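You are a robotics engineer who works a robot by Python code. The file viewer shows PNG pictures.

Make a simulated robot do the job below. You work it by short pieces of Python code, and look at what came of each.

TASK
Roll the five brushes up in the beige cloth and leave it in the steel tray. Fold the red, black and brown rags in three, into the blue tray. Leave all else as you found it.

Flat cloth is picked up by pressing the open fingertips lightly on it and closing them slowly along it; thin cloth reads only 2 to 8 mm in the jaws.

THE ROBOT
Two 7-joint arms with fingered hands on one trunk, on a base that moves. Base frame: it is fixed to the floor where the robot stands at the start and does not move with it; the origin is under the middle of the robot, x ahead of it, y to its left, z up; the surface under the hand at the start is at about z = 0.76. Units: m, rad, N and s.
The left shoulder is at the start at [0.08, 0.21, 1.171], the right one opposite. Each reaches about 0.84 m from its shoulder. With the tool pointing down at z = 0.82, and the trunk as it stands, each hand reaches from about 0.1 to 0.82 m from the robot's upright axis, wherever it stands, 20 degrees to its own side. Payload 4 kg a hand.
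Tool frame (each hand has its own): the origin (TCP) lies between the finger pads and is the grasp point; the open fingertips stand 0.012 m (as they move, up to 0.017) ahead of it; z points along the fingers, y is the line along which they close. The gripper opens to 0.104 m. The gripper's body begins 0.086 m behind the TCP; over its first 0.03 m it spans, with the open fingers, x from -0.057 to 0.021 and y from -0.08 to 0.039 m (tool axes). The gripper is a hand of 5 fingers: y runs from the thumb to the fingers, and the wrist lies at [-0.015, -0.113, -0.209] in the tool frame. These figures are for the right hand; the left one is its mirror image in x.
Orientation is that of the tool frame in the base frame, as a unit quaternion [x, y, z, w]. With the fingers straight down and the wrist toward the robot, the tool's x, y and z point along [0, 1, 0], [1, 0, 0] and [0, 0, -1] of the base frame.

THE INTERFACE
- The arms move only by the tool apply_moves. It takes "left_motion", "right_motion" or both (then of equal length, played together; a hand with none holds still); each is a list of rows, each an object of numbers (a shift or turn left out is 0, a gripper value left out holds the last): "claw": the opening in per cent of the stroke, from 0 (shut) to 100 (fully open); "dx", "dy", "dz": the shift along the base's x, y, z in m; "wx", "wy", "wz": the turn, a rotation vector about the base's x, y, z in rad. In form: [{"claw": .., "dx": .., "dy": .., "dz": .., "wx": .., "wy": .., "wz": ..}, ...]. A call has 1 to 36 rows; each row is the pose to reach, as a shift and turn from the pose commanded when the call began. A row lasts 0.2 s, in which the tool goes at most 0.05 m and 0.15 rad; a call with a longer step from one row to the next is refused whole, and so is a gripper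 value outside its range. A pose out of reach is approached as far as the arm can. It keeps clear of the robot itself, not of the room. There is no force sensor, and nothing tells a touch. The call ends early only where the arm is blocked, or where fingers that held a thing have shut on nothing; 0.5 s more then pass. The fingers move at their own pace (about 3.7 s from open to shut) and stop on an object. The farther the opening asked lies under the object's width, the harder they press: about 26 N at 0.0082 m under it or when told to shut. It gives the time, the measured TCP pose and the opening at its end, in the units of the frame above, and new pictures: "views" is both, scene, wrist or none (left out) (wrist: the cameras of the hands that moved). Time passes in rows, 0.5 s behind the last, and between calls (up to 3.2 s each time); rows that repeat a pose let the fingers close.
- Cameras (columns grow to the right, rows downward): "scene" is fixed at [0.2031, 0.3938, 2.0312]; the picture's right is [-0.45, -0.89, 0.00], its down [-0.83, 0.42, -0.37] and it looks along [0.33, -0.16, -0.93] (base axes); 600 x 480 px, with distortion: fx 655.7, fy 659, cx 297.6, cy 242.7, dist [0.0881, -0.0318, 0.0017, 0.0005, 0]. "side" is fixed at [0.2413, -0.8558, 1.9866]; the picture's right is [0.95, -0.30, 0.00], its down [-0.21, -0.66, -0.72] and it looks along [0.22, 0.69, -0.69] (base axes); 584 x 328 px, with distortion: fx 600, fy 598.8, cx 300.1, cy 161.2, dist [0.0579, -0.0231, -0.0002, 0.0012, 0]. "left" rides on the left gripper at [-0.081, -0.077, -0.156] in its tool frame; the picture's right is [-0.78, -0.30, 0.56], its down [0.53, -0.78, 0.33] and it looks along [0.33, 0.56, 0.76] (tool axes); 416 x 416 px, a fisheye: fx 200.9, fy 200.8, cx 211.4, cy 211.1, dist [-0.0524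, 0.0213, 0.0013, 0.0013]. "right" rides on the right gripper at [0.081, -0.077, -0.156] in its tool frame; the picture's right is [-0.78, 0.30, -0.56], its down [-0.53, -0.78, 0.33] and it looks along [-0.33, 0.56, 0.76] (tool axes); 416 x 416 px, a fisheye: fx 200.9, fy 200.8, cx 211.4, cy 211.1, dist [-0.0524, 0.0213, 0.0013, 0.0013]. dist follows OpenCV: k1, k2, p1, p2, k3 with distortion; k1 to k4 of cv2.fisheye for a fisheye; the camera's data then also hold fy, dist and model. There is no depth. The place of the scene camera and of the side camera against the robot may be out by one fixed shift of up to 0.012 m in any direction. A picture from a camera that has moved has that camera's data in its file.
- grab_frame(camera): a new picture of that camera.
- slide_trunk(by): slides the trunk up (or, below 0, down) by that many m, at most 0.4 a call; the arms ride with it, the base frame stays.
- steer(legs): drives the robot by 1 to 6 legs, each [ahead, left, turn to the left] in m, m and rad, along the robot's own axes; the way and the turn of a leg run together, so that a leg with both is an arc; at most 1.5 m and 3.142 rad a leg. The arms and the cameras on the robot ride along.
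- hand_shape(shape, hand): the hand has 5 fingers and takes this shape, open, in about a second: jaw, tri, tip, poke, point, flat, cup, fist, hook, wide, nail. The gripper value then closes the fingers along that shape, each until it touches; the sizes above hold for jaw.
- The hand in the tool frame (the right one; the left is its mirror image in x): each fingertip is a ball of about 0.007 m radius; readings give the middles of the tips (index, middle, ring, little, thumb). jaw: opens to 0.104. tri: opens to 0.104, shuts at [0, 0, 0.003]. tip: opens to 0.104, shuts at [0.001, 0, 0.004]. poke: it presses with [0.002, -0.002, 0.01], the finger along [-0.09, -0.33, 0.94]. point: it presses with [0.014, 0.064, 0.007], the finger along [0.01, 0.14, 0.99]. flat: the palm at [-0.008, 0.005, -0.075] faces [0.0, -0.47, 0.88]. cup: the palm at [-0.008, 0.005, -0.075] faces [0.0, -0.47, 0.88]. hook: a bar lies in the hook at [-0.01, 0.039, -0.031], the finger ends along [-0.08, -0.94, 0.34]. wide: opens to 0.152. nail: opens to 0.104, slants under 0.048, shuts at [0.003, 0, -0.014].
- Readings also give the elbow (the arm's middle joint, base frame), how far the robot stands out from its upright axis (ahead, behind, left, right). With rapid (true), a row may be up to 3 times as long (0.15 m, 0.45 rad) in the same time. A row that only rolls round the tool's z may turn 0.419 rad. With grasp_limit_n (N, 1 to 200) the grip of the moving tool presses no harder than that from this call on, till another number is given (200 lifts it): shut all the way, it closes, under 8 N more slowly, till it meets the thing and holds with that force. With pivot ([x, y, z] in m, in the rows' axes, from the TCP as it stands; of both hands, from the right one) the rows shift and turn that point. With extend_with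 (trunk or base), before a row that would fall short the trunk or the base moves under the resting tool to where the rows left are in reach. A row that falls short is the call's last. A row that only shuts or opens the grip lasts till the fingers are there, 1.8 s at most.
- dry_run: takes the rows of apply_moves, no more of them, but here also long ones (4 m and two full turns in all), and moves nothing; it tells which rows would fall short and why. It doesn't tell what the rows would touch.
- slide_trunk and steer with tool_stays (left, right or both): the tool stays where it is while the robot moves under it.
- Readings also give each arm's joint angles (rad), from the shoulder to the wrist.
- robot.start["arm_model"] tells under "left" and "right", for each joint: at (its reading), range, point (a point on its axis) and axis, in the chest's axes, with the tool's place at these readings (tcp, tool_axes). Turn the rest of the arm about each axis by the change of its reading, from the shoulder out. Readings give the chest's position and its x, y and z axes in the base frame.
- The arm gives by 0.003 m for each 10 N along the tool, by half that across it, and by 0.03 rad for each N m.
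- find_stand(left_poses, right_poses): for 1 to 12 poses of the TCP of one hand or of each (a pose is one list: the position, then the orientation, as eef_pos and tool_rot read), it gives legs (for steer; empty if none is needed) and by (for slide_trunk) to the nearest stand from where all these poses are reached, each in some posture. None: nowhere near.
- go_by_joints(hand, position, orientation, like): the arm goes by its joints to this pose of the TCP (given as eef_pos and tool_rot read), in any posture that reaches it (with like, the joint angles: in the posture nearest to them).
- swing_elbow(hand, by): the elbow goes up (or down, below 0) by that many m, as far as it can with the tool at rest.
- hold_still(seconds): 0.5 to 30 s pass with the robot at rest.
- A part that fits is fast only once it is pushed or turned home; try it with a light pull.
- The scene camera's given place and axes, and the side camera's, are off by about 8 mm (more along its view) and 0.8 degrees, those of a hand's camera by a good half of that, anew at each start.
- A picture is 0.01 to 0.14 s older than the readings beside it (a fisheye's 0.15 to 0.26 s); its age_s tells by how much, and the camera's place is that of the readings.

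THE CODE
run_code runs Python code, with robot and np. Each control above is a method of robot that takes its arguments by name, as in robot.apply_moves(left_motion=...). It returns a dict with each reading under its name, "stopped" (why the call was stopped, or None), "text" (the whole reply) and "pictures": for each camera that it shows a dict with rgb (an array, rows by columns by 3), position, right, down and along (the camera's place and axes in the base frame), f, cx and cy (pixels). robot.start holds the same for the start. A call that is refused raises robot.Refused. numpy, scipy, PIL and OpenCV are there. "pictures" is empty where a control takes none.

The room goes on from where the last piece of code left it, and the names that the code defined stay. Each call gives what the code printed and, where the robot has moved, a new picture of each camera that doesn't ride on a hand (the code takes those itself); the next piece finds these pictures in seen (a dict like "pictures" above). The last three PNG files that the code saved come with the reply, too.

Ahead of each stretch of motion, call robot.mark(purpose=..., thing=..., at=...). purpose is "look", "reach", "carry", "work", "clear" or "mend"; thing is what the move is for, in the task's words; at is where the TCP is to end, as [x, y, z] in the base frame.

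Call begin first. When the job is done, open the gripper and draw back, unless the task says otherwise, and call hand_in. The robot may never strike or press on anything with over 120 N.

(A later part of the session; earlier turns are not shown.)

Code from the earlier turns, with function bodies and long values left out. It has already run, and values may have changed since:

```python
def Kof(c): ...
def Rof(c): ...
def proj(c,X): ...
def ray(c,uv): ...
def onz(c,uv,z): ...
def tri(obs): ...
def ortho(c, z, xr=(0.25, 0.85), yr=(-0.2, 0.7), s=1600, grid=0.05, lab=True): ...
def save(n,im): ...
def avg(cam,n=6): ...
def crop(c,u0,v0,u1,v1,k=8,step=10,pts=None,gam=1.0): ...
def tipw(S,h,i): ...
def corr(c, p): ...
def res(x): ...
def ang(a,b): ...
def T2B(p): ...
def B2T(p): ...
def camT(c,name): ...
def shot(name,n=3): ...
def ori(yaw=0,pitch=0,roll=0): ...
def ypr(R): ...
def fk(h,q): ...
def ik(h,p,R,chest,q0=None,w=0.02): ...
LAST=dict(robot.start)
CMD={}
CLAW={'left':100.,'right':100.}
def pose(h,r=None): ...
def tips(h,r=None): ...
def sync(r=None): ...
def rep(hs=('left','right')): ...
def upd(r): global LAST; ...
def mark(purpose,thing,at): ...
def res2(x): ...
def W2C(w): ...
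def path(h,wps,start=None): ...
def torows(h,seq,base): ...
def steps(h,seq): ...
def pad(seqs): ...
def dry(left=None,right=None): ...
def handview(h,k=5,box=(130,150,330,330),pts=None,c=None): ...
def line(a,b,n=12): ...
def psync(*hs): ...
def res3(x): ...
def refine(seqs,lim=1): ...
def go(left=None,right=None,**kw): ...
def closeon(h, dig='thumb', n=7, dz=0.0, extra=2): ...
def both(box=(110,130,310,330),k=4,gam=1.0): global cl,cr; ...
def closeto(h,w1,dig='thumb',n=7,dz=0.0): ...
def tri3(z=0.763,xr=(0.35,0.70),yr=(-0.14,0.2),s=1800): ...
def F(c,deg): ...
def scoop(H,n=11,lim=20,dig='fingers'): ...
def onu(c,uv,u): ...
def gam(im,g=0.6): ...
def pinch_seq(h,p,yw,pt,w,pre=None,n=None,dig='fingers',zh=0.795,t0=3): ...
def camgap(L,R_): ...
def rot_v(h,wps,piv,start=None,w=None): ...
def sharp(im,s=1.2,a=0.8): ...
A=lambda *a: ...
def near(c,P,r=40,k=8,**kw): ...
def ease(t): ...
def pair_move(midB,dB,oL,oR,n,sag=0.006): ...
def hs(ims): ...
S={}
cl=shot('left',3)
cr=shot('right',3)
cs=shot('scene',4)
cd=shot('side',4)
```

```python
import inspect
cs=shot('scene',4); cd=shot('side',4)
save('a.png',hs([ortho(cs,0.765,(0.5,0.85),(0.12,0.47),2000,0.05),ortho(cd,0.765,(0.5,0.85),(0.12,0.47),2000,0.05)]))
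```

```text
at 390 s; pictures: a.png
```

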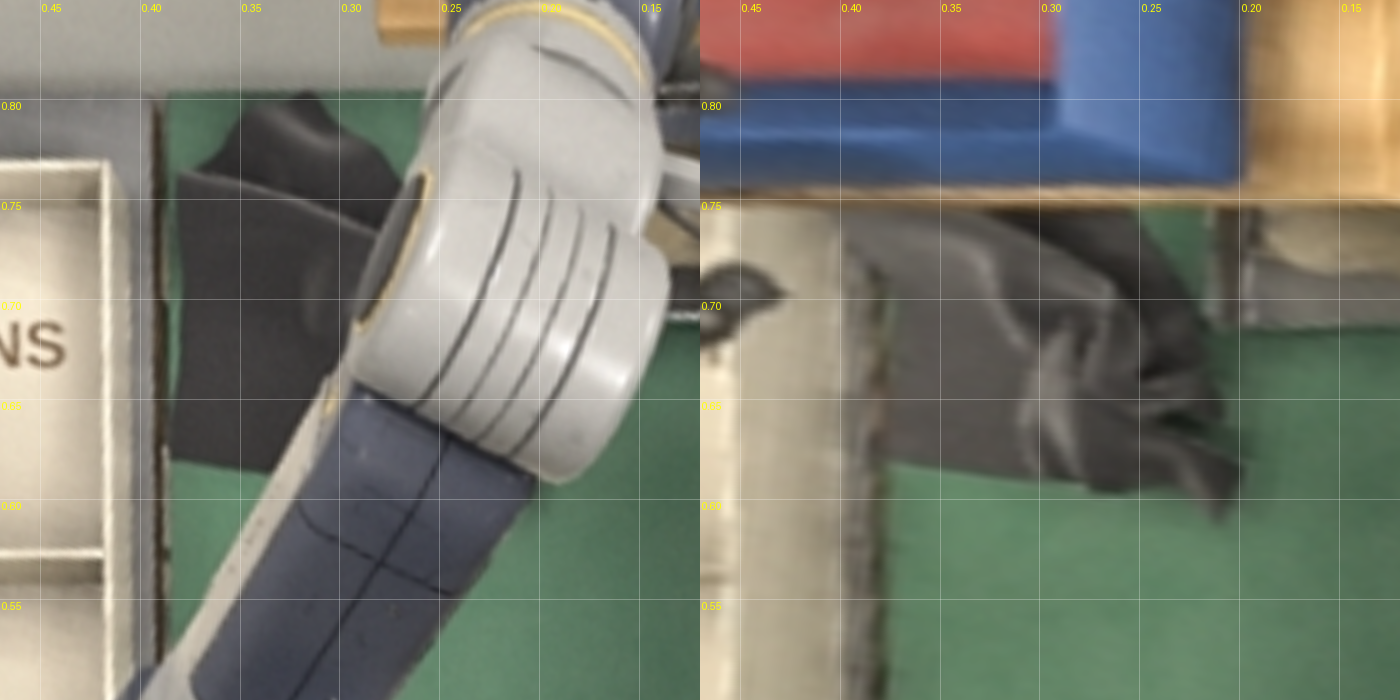

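```python
cl=shot('left',3);cr=shot('right',3)
save('a.png',hs([crop(cs,0,0,600,480,k=2,step=50)]))
save('b.png',crop(cd,100,0,584,328,k=3,step=50))
save('c.png',hs([crop(cl,0,0,416,416,k=2,step=50),crop(cr,0,0,416,416,k=2,step=50)]))
print(pose('left')[0],ypr(pose('left')[1]),pose('right')[0],ypr(pose('right')[1]))
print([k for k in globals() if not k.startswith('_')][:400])
```

```text
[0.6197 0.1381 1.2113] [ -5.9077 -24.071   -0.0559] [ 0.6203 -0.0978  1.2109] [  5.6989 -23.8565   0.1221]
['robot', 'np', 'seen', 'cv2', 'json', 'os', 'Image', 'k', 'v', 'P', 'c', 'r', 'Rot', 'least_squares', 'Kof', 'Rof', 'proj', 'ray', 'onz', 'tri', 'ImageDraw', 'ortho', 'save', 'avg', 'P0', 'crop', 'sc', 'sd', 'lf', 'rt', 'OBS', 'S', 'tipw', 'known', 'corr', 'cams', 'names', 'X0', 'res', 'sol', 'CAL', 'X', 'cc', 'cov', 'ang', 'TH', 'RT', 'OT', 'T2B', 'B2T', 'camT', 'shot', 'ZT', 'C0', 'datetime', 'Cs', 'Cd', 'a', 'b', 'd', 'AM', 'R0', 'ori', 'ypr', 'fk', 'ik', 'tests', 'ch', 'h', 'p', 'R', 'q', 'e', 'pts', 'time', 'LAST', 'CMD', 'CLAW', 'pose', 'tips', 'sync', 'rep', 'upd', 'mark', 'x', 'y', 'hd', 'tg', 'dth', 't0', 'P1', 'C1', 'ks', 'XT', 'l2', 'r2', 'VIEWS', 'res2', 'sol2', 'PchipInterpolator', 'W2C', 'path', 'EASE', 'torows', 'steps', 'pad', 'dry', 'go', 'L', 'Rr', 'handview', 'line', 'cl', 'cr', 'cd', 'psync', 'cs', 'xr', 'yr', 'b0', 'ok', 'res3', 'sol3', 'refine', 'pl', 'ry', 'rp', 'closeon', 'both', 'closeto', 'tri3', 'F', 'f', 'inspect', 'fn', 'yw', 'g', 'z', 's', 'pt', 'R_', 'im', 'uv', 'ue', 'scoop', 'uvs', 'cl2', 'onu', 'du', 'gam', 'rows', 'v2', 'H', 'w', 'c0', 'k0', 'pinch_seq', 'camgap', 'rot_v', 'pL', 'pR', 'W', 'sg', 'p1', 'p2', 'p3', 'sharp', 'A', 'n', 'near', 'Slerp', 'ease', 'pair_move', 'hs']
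at 390 s; pictures: a.png, b.png, c.png
```

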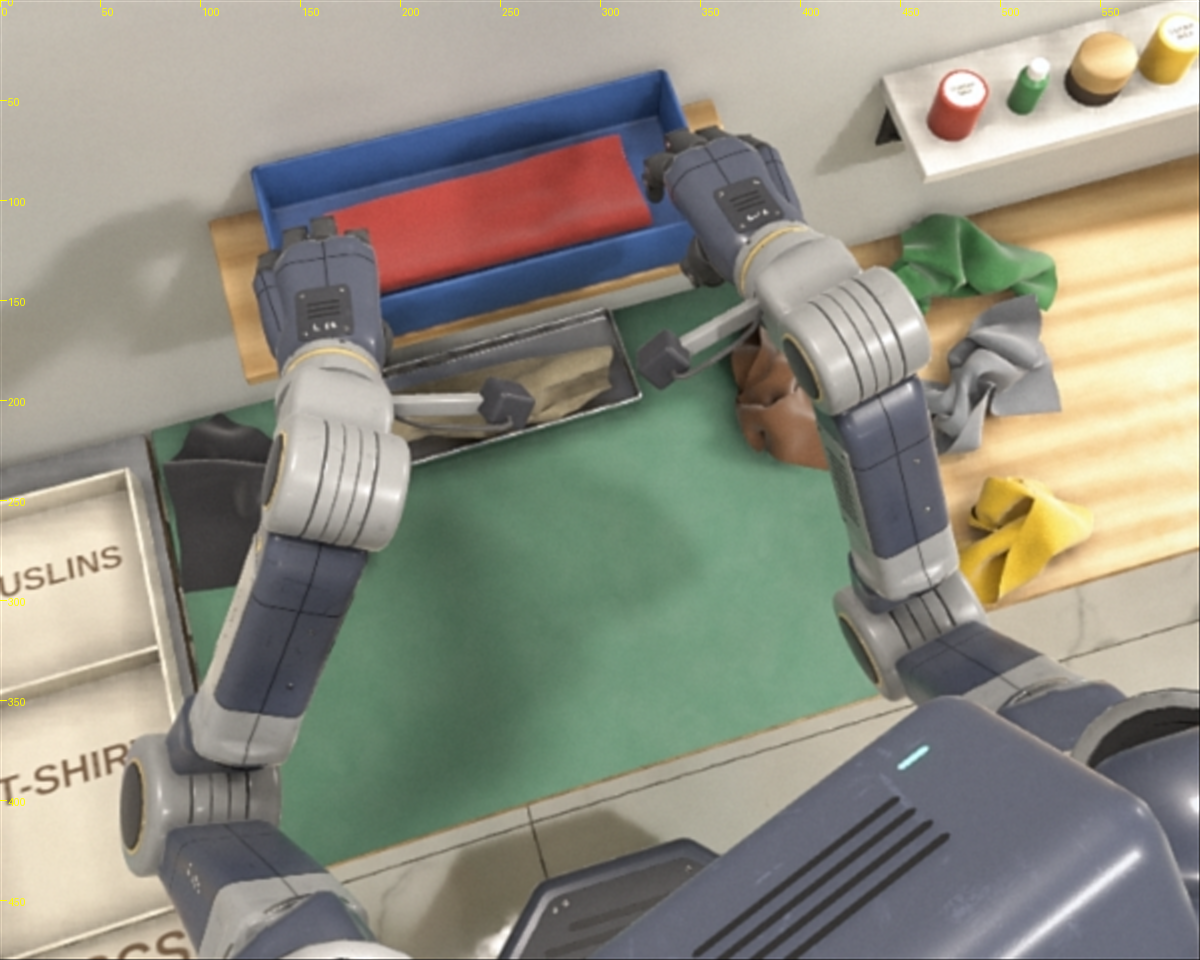

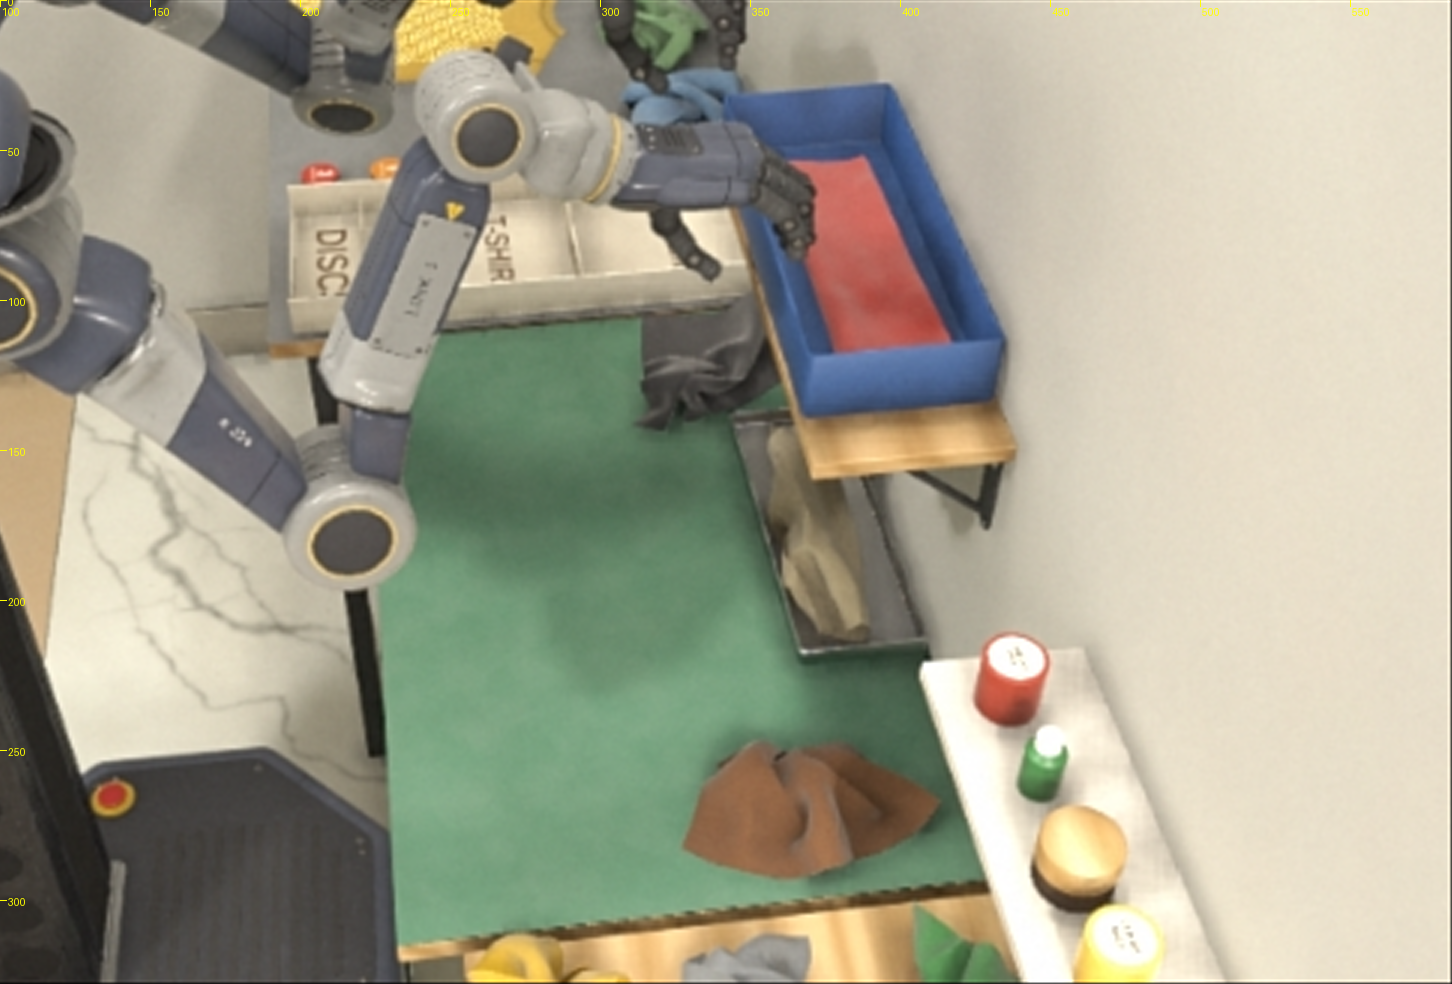

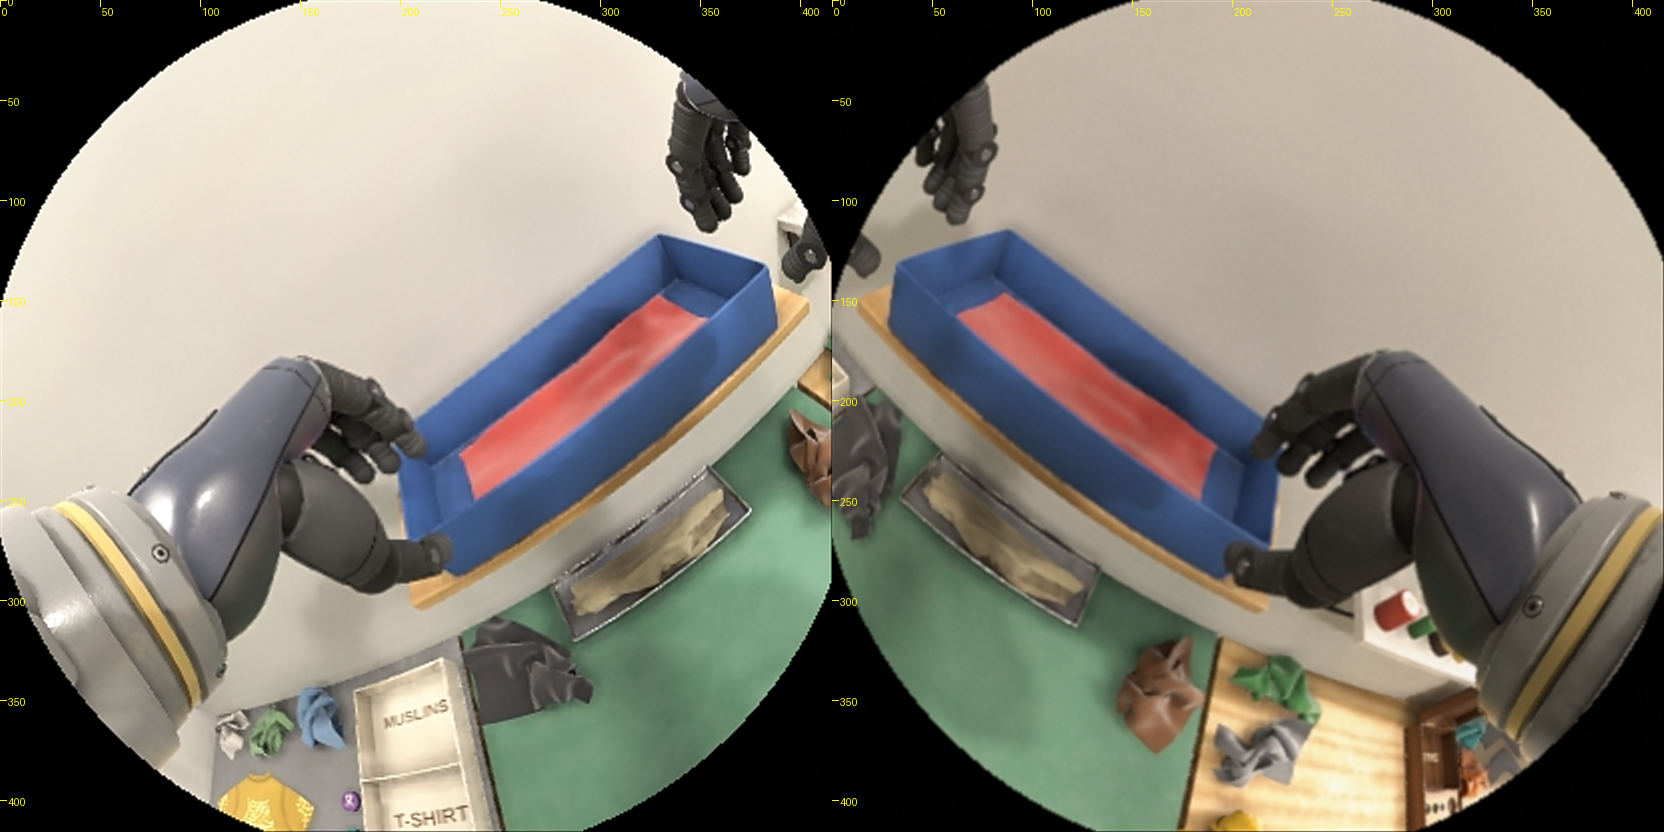

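```python
cd=shot('side',8);cl=shot('left',8);cr=shot('right',8);cs=shot('scene',6)
save('a.png',hs([near(cd,(0.65,0.28,0.77),35,10,gam=0.6),near(cl,(0.65,0.29,0.77),40,9,gam=0.6)]))
save('b.png',hs([near(cs,(0.64,0.38,0.77),45,8,gam=0.7),near(cr,(0.65,0.27,0.77),40,9,gam=0.6)]))
print(cs['position'],cd['position'],cl['position'],cr['position'])
```

```text
[0.1313 0.1205 2.03  ] [ 0.3953 -1.0992  1.9817] [0.4706 0.0648 1.3246] [ 0.4829 -0.028   1.3207]
at 390 s; pictures: a.png, b.png
```

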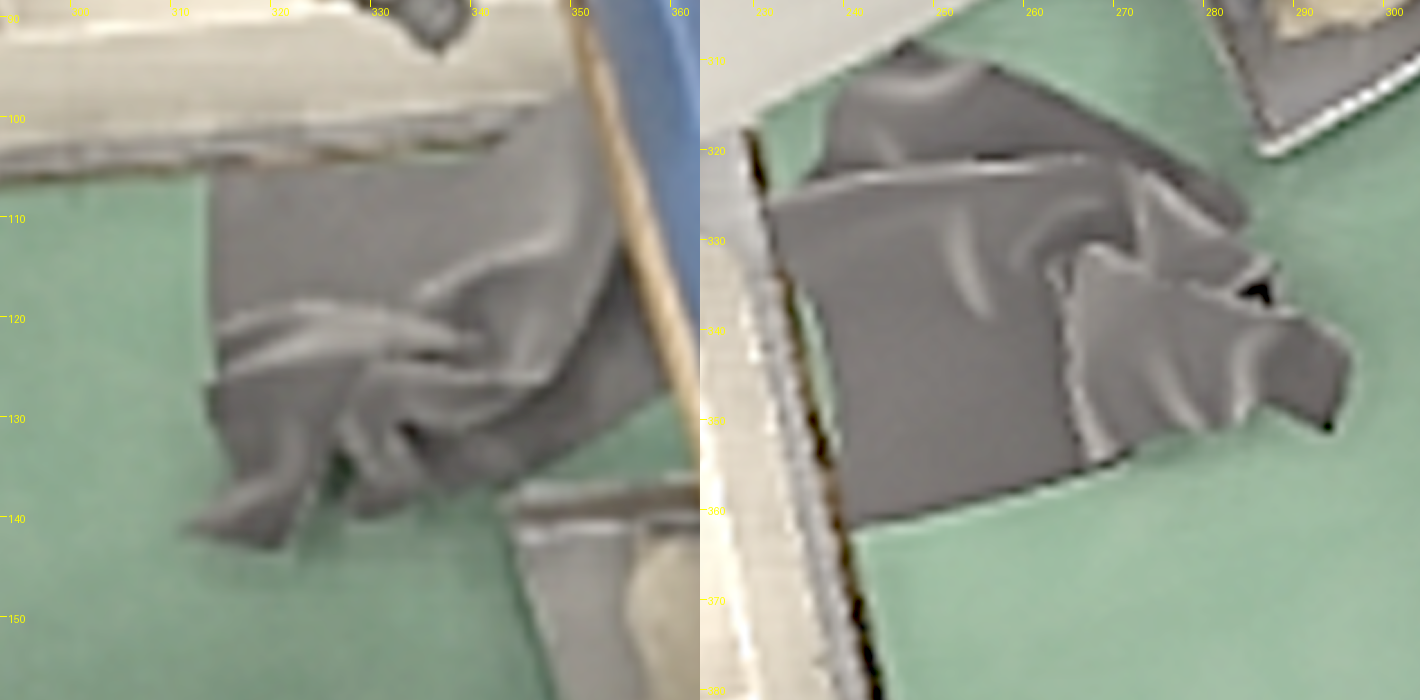

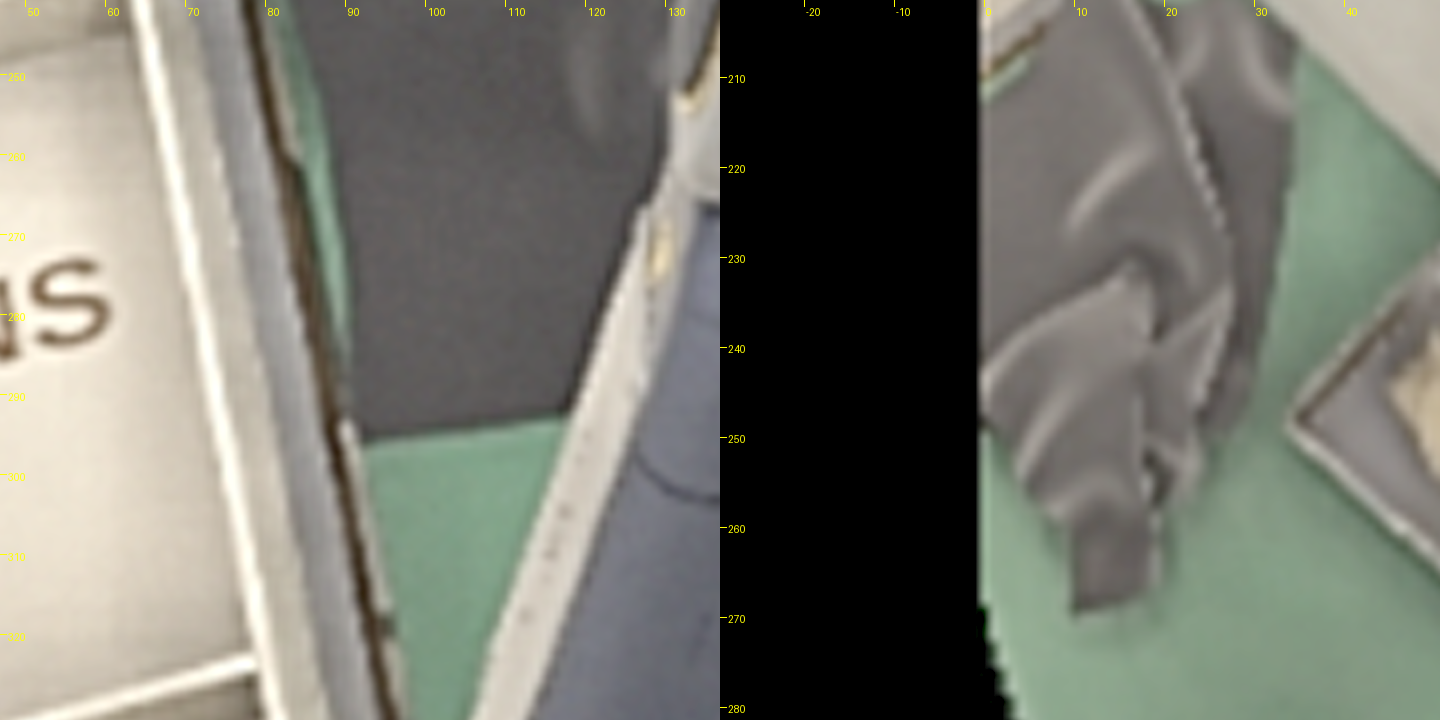

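```python
print('raised tip',tri([(cd,A(311,141.3)),(cl,A(294,351.5)),(cr,A(10,269.8))]))
print('raised 2',tri([(cd,A(322,143.3)),(cl,A(296.5,342.5)),(cr,A(19,267.5))]))
print('flat corner',onz(cs,A(92,296),0.762),onz(cl,A(241.3,362.3),0.762))
print('near edge',onz(cs,A(117,292.7),0.762),onz(cl,A(265,356),0.762),onz(cd,A(314,106),0.762),onz(cd,A(314.7,125),0.762))
print('side edge',onz(cs,A(90.5,280),0.762),onz(cs,A(87,255),0.762))
print('box',onz(cs,A(79.5,300),0.76),onz(cs,A(75.5,300),0.84),onz(cs,A(83,300),0.76))
def seq_print(s):
    for p,R,c in s: print(np.round(p,4),np.round(ypr(R),1),round(c*0.00104,4))
L=path('left',[(12,(0.645,0.355,0.80),(-30,-2),0.04)])
R_=path('right',[(12,(0.61,0.235,0.80),(35,-2),0.04)])
dry(L,None);dry(None,R_)
print(np.round(tips('left')-pose('left')[0],4))
```

```text
raised tip (array([0.5887, 0.216 , 0.76  ]), [0.0003, 0.0014, 0.0016])
raised 2 (array([0.6148, 0.2007, 0.7604]), [0.0051, 0.0048, 0.0012])
flat corner [[0.6218 0.3849 0.762 ]] [[0.619  0.3822 0.762 ]]
near edge [[0.6144 0.3366 0.762 ]] [[0.6113 0.3014 0.762 ]] [[0.6206 0.3784 0.762 ]] [[0.6097 0.2865 0.762 ]]
side edge [[0.6558 0.382  0.762 ]] [[0.7109 0.3794 0.762 ]]
box [[0.6214 0.4101 0.76  ]] [[0.5927 0.3989 0.84  ]] [[0.6194 0.4036 0.76  ]]
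{'left': array([0.058, 0.07 ])} 12
every row is in reach
left fingertips at the last pose, as now bent (base frame): [[0.768, 0.508, 0.798], [0.78, 0.521, 0.798], [0.79, 0.532, 0.802], [0.8, 0.543, 0.814], [0.729, 0.549, 0.797]]
{'right': array([0.065, 0.079])} 12
right hand would fall short: row 12 (row 12: joint 4 at its end (1 is at the shoulder); short by 0.004 m and 0.0 rad; the last pose is in reach with the trunk moved by -0.15 m; with extend_with the robot looks for a place from which the rows are in reach)
right fingertips at the last pose, as now bent (base frame): [[0.719, 0.436, 0.798], [0.726, 0.421, 0.798], [0.733, 0.405, 0.802], [0.74, 0.392, 0.814], [0.669, 0.407, 0.797]]
[[ 0.027  -0.0093  0.0086]
 [ 0.0279  0.0084  0.0067]
 [ 0.0293  0.0236  0.0119]
 [ 0.0275  0.0392  0.0232]
 [-0.0253  0.0029 -0.0146]]
at 390 s; pictures: scene, side
```

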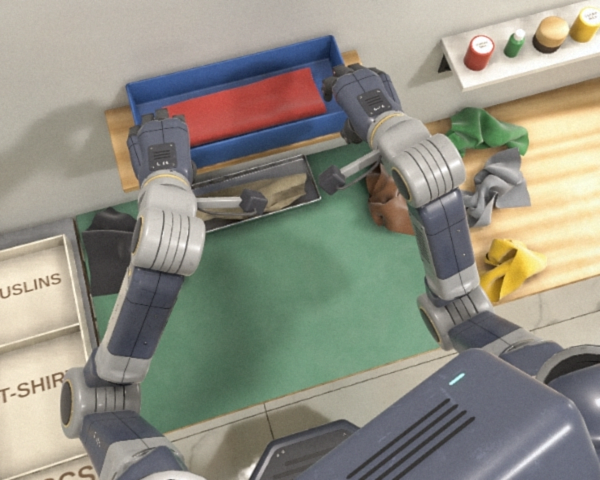

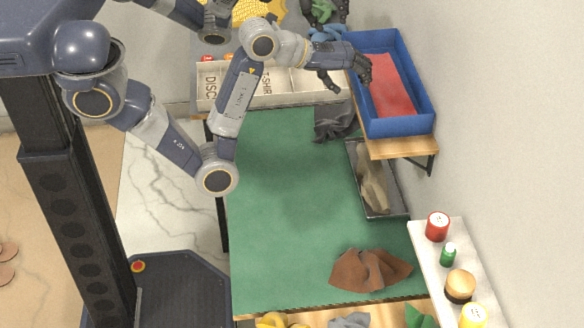

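```python
save('a.png',hs([crop(cs,40,215,120,340,k=6),crop(cl,190,310,270,400,k=8)]))
print(tri([(cs,A(64,234.5)),(cl,A(221.5,329.5))]),tri([(cs,A(79.5,323)),(cl,A(232,379.5))]))
```

```text
(array([0.748 , 0.4074, 0.7993]), [0.0018, 0.0018]) (array([0.5654, 0.4114, 0.7865]), [0.0004, 0.0004])
at 390 s; pictures: a.png
```

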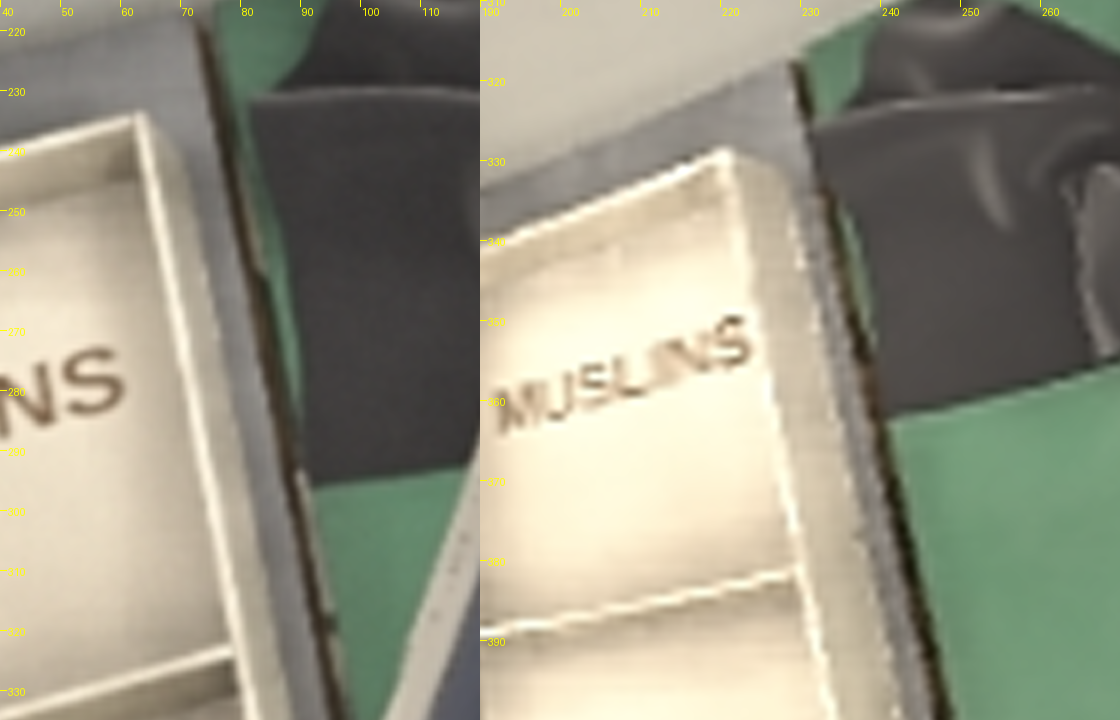

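```python
L=path('left',[(5,(0.595,0.26,1.13),(-15,-18),None),(10,(0.625,0.345,0.93),(-32,-6),None),(14,(0.6455,0.3613,0.80),(-38,-2),0.038)])
dry(L,None)
L2=L+[(A(0.6455,0.3613,0.7675),ori(-38,-2),W2C(0.038)),(A(0.660,0.350,0.7675),ori(-38,-2),0)]
dry(L2,None)
```

```text
{'left': array([0.049, 0.085])} 14
every row is in reach
left fingertips at the last pose, as now bent (base frame): [[0.767, 0.511, 0.798], [0.78, 0.523, 0.798], [0.792, 0.533, 0.802], [0.803, 0.542, 0.814], [0.733, 0.558, 0.797]]
{'left': array([0.049, 0.085])} 16
Traceback (most recent call last):
  File "code136", line 4, in <module>
    dry(L2,None)
    ~~~^^^^^^^^^
  File "code11", line 63, in dry
    r=robot.dry_run(**{h+'_motion':torows(h,[s[i] for i in idx],CMD[h]) for h,s in seqs.items()});print(r['text'][:700])
                                   ~~~~~~^^^^^^^^^^^^^^^^^^^^^^^^^^^^^^
  File "code11", line 49, in torows
    rows.append(dict(claw=float(c),dx=float(d[0]),dy=float(d[1]),dz=float(d[2]),wx=float(w[0]),wy=float(w[1]),wz=float(w[2])))
                                      ~~~~~^^^^^^
TypeError: only length-1 arrays can be converted to Python scalars
at 390 s; pictures: scene, side
```

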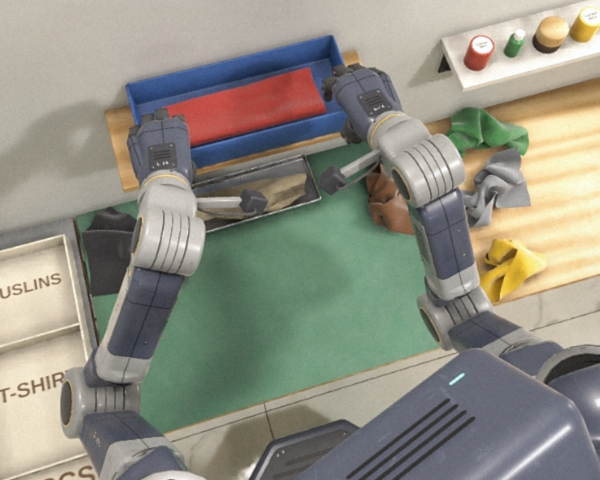

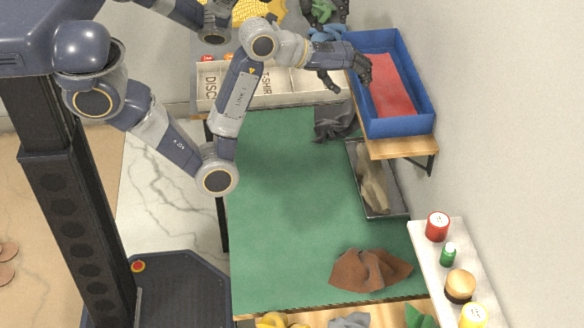

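```python
V=lambda *a: np.array(a,float)
L2=L+[(V(0.6455,0.3613,0.7675),ori(-38,-2),W2C(0.038)),(V(0.660,0.350,0.7675),ori(-38,-2),0),(V(0.670,0.350,0.760),ori(-38,-2),0)]
dry(L2,None)
print(LAST['chest_pos'] if 'chest_pos' in LAST else [k for k in LAST])
```

```text
{'left': array([0.049, 0.085])} 17
left hand would fall short: row 17 (row 17: joint 4 at its end (1 is at the shoulder); short by 0.005 m and 0.0 rad; the last pose is in reach with the trunk moved by -0.1 m; with extend_with the robot looks for a place from which the rows are in reach)
left fingertips at the last pose, as now bent (base frame): [[0.789, 0.496, 0.758], [0.802, 0.508, 0.758], [0.814, 0.517, 0.762], [0.825, 0.527, 0.774], [0.755, 0.542, 0.757]]
['stopped', 'text', 'clock', 'left_eef_pos', 'left_tool_rot', 'left_grip_width', 'left_shape', 'left_fingertips', 'left_joint angles', 'left_elbow', 'right_eef_pos', 'right_tool_rot', 'right_grip_width', 'right_shape', 'right_fingertips', 'right_joint angles', 'right_elbow', "left joints allow a turn about the tool's z of", "right joints allow a turn about the tool's z of", 'trunk travel left (down, up)', 'robot x, y, heading', 'stands out', 'chest position', 'chest axes', 'pictures']
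at 390 s; pictures: scene, side
```

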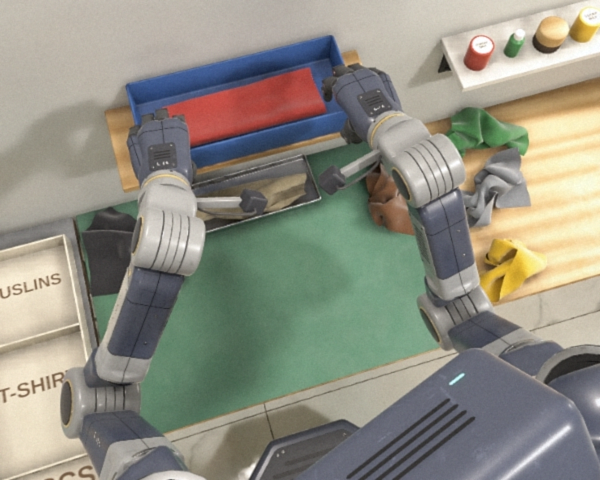

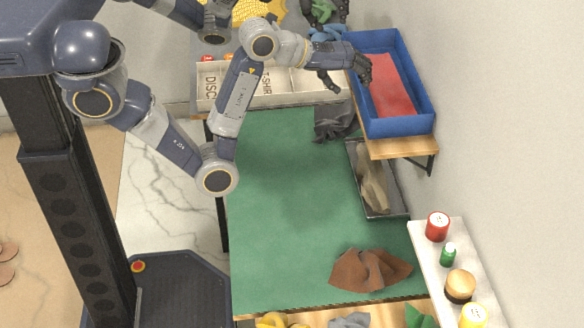

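```python
mark('reach','black rag',(0.6486,0.3658,0.7675))
L=path('left',[(5,(0.595,0.26,1.13),(-14,-18),None),(10,(0.625,0.345,0.93),(-25,-6),None),(15,(0.6486,0.3650,0.795),(-28,-2),0.038)])
go(L,None)
cl=shot('left',4);cs=shot('scene',3)
tp=tips('left');print(np.round(tp,4))
pts=proj(cl,np.c_[tp[:,:2],np.full(5,0.762)])
save('a.png',hs([crop(cl,130,150,310,330,k=5,step=20,pts=pts,gam=0.7),ortho(cl,0.762,(0.58,0.76),(0.26,0.44),5000,0.02)]))
```

```text
left [0.6481 0.3653 0.7954] ypr [-28.   -1.8   0. ] w 0.0384 err [-0.5  0.3  0.4] q [ 0.69  0.69 -0.62  0.64  1.03 -0.85 -1.13] elb [0.27 0.35 1.08]
wall 4s clock 394.2
[[0.668  0.3475 0.7923]
 [0.6761 0.3633 0.7913]
 [0.6851 0.3767 0.7957]
 [0.6927 0.3892 0.8078]
 [0.6249 0.378  0.7914]]
at 394 s; pictures: scene, side, a.png
```

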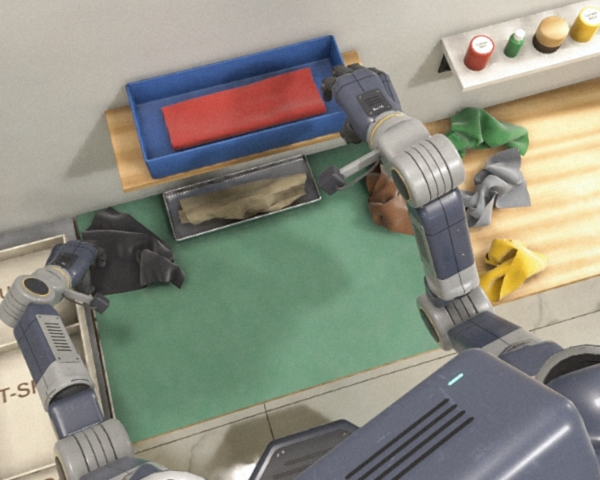

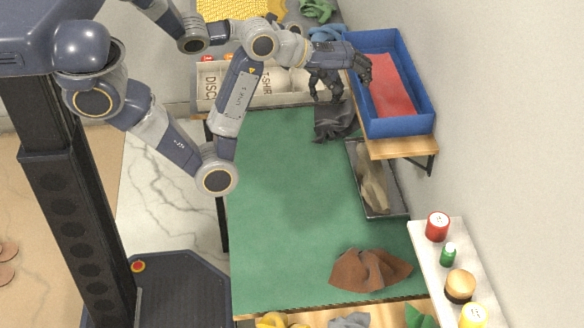

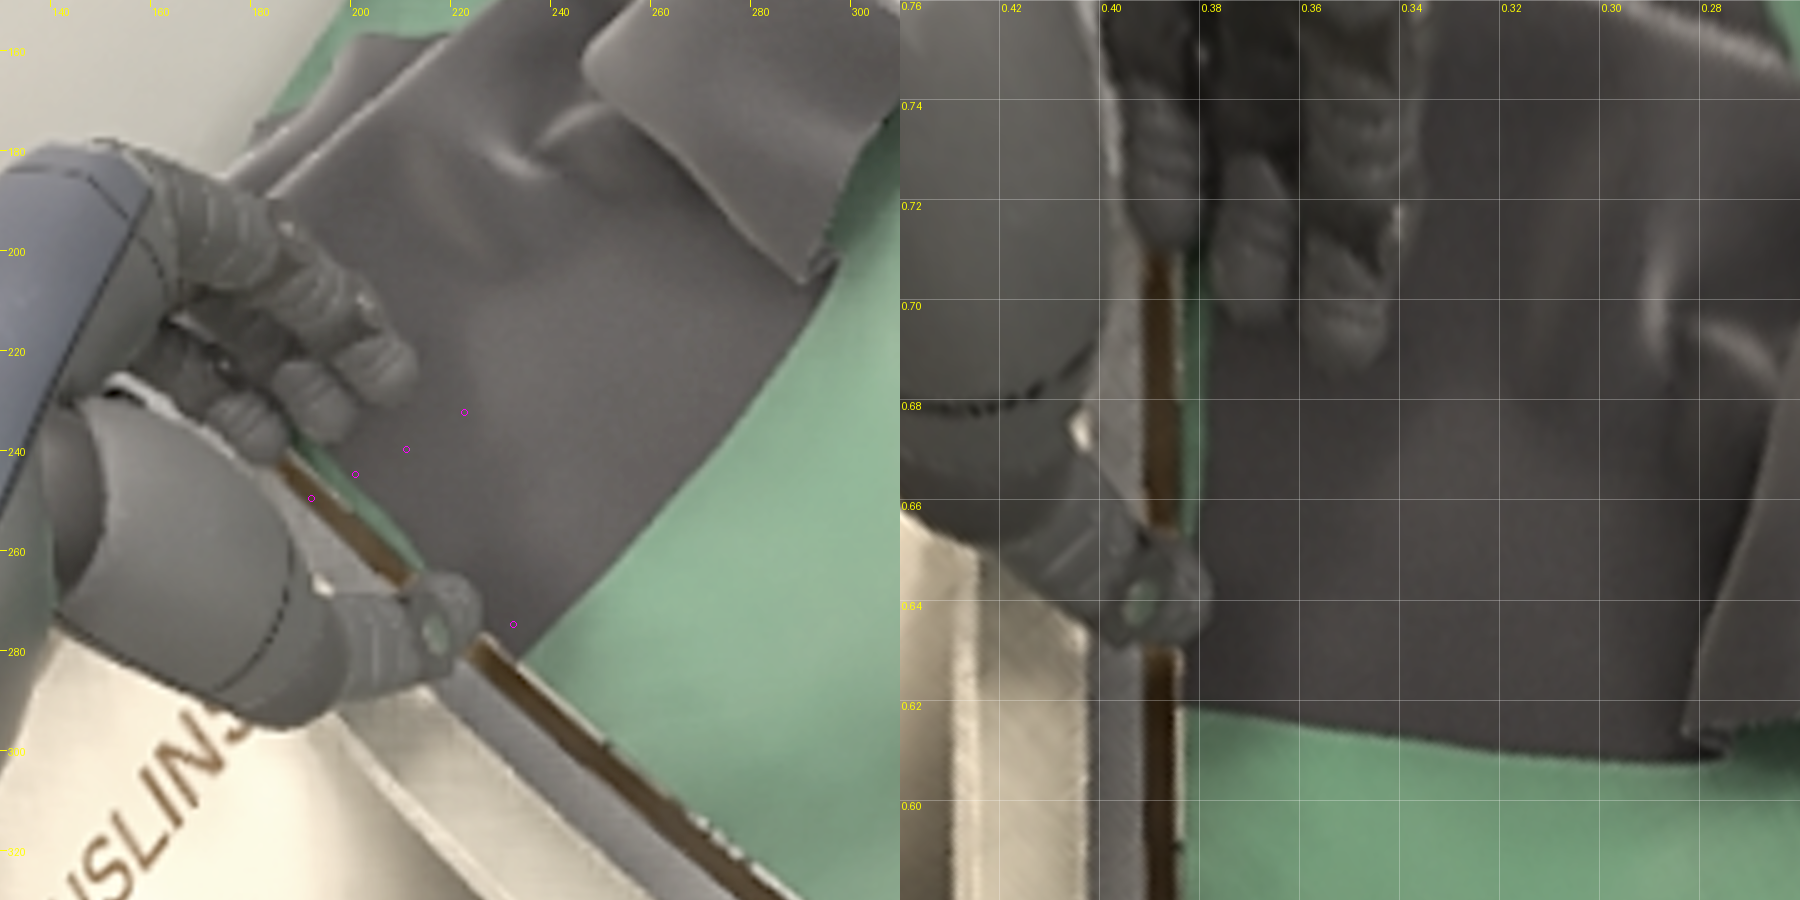

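```python
p=V(0.6495,0.3635,0.7672)
s=path('left',[(2,np.r_[p[:2],p[2]+0.008],(-28,-2.2),None),(4,p,None,None)])
c0,k0=CMD['left'],CLAW['left'];CMD['left']=(s[-1][0],s[-1][1]);CLAW['left']=s[-1][2]
s+=closeto('left',0.0,'fingers',10);CMD['left'],CLAW['left']=c0,k0
go(s,None,grasp_limit_n=10)
cl=shot('left',3)
save('a.png',crop(cl,130,150,310,330,k=5,step=20,gam=0.7))
```

```text
left [0.6667 0.3548 0.7698] ypr [-28.   -2.4   0.1] w 0.0105 err [0.4 0.2 2.6] q [ 0.55  0.77 -0.54  0.38  1.16 -0.74 -1.29] elb [0.3  0.34 1.09]
wall 10s clock 397.5
at 398 s; pictures: scene, side, a.png
```

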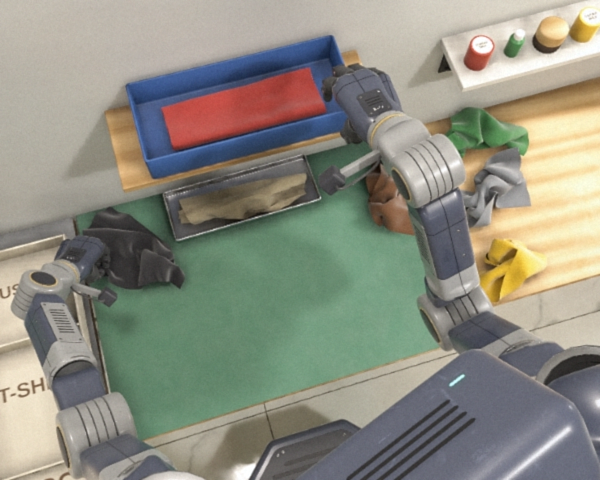

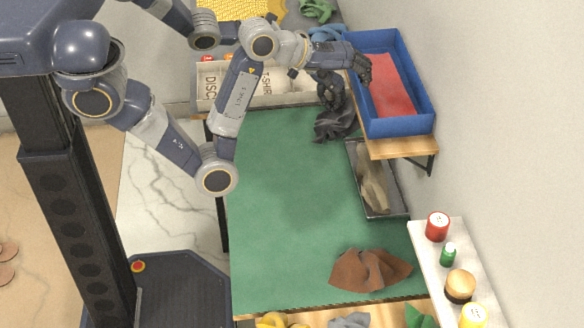

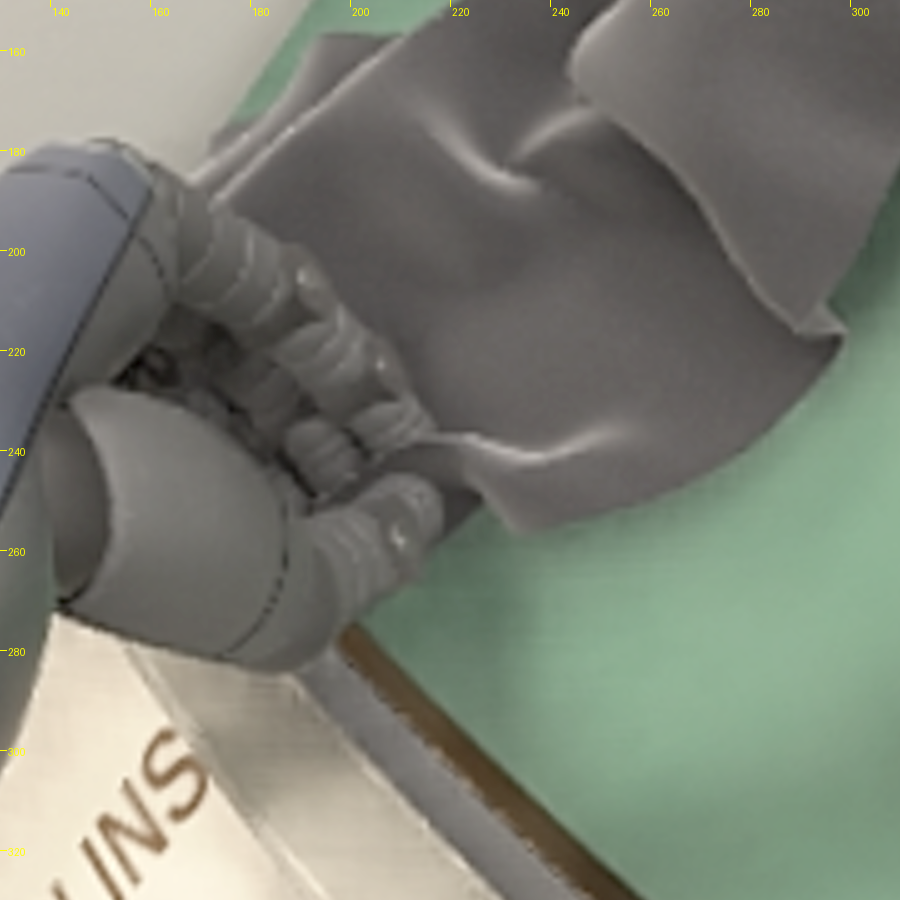

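```python
L=path('left',[(3,(0.658,0.348,0.815),(-26,-5),None),(8,(0.605,0.315,0.96),(-20,-18),None),(13,(0.562,0.225,1.11),(-16,-30),None),(19,(0.55,0.08,1.19),(-15,-35),None)])
R_=path('right',[(8,(0.56,-0.11,1.11),(-10,-14,32),None),(19,(0.49,-0.06,0.98),(-36,0,78),0.06)])
dry(L,R_);print(camgap(L,R_))
```

```text
{'left': array([0.039, 0.057]), 'right': array([0.019, 0.109])} 19
every row is in reach
left fingertips at the last pose, as now bent (base frame): [[0.614, 0.267, 1.194], [0.622, 0.282, 1.194], [0.624, 0.299, 1.194], [0.626, 0.315, 1.205], [0.604, 0.277, 1.187]]
right fingertips at the last pose, as now bent (base frame): [[0.548, 0.133, 0.986], [0.546, 0.131, 0.969], [0.54, 0.126, 0.953], [0.531, 0.114, 0.941], [0.507, 0.173, 0.98]]
0.24847814692973358
at 398 s; pictures: scene, side
```

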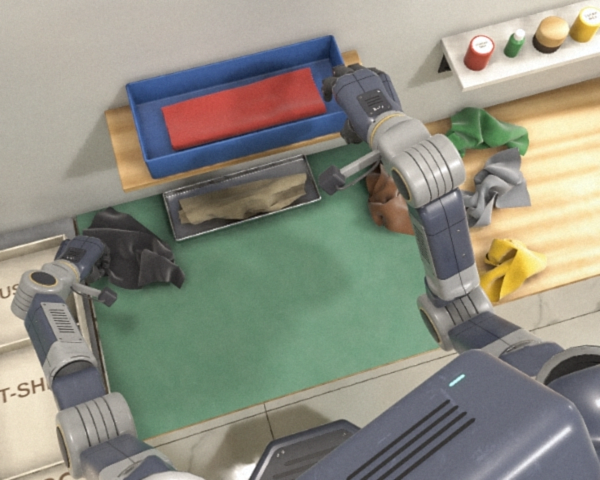

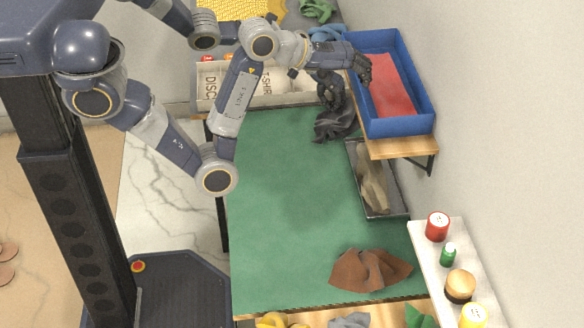

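```python
mark('carry','black rag',(0.55,0.08,1.19))
go(L,R_)
cl=shot('left',3);cr=shot('right',3);cs=shot('scene',3);cd=shot('side',3)
save('a.png',hs([crop(cl,60,110,416,416,k=3,step=20,gam=0.7),crop(cr,20,60,376,366,k=3,step=20,gam=0.7)]))
save('b.png',hs([near(cs,(0.55,0.08,1.0),70,5,step=20,gam=0.7),near(cd,(0.55,0.08,1.0),70,5,step=20,gam=0.7)]))
```

```text
left [0.5498 0.0803 1.1911] ypr [-15.1 -34.9   0.1] w 0.0028 err [-0.2  0.3  1.1] q [ 0.37  0.51 -0.84  2.23 -0.02 -1.36  0.4 ] elb [0.26 0.29 1.05]
right [ 0.4897 -0.0597  0.9809] ypr [-36.    0.3  78.1] w 0.0589 err [-0.3  0.3  0.9] q [-0.04 -0.47 -0.08  1.8   1.88 -0.19 -0.51] elb [-0.02 -0.19  1.06]
wall 20s clock 402.6
at 405 s; pictures: scene, side, b.png
```

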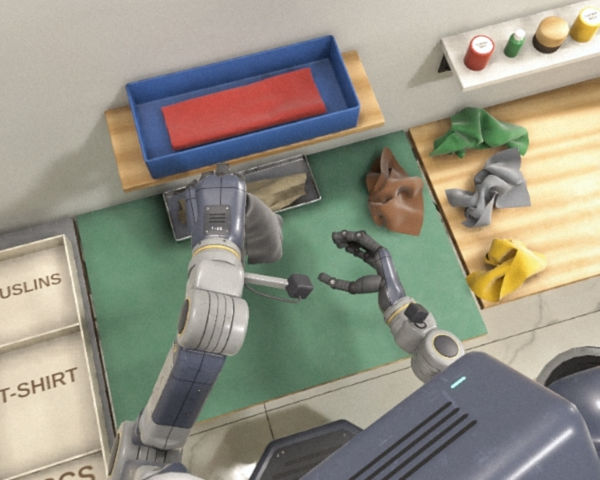

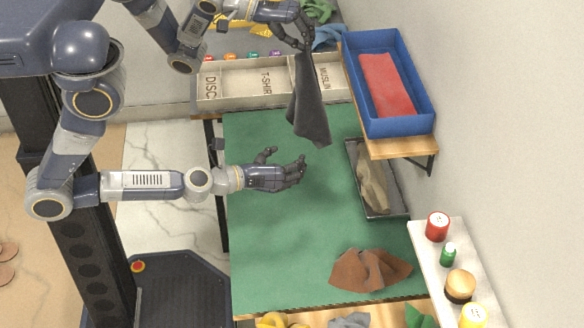

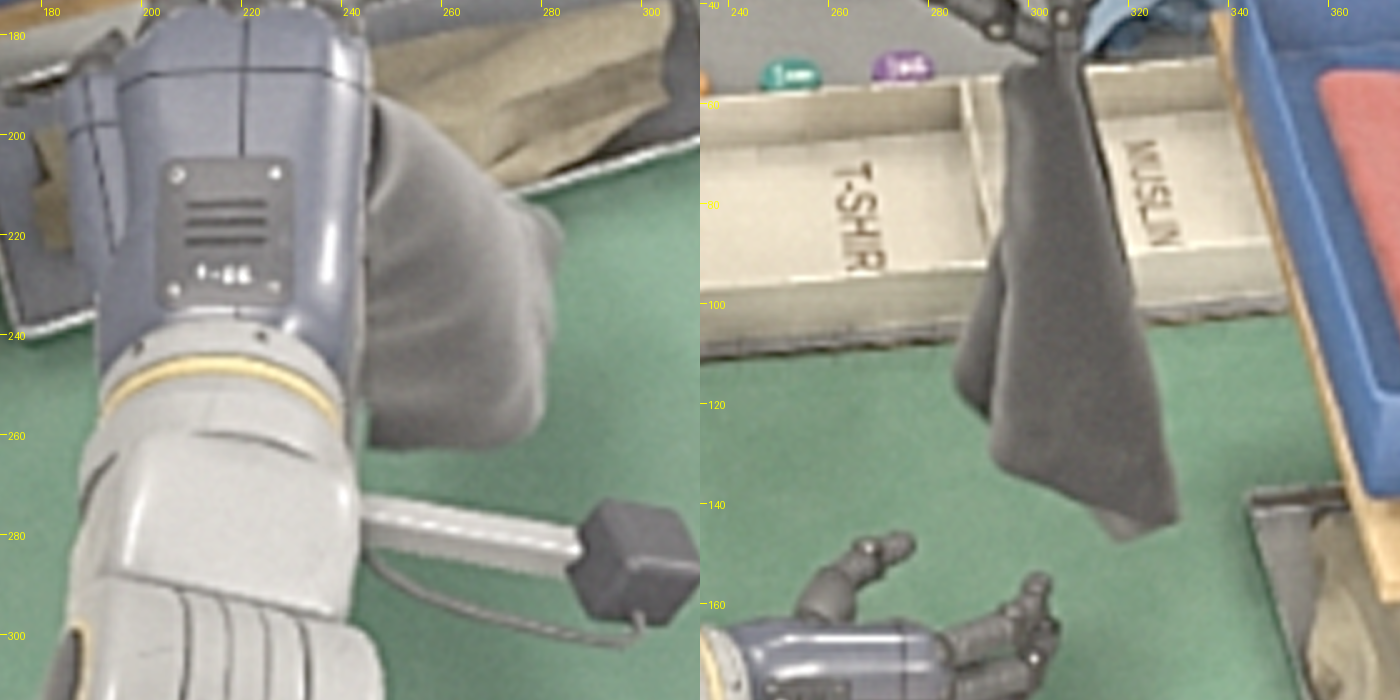

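```python
cl=shot('left',5);cr=shot('right',5)
save('a.png',hs([crop(cl,150,200,350,400,k=4.5,step=20,gam=0.7),crop(cr,0,80,260,280,k=4.5,step=20,gam=0.7)]))
```

```text
at 407 s; pictures: none, as the robot has not moved
```

```python
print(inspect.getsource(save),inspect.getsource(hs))
im=hs([crop(cl,150,200,350,400,k=4,step=20,gam=0.7),crop(cr,0,80,260,280,k=4,step=20,gam=0.7)]);print(im.shape)
save('c.png',im)
```

```text
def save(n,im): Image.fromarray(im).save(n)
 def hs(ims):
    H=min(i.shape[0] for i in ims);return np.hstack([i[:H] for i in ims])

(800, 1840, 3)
at 407 s; pictures: c.png
```

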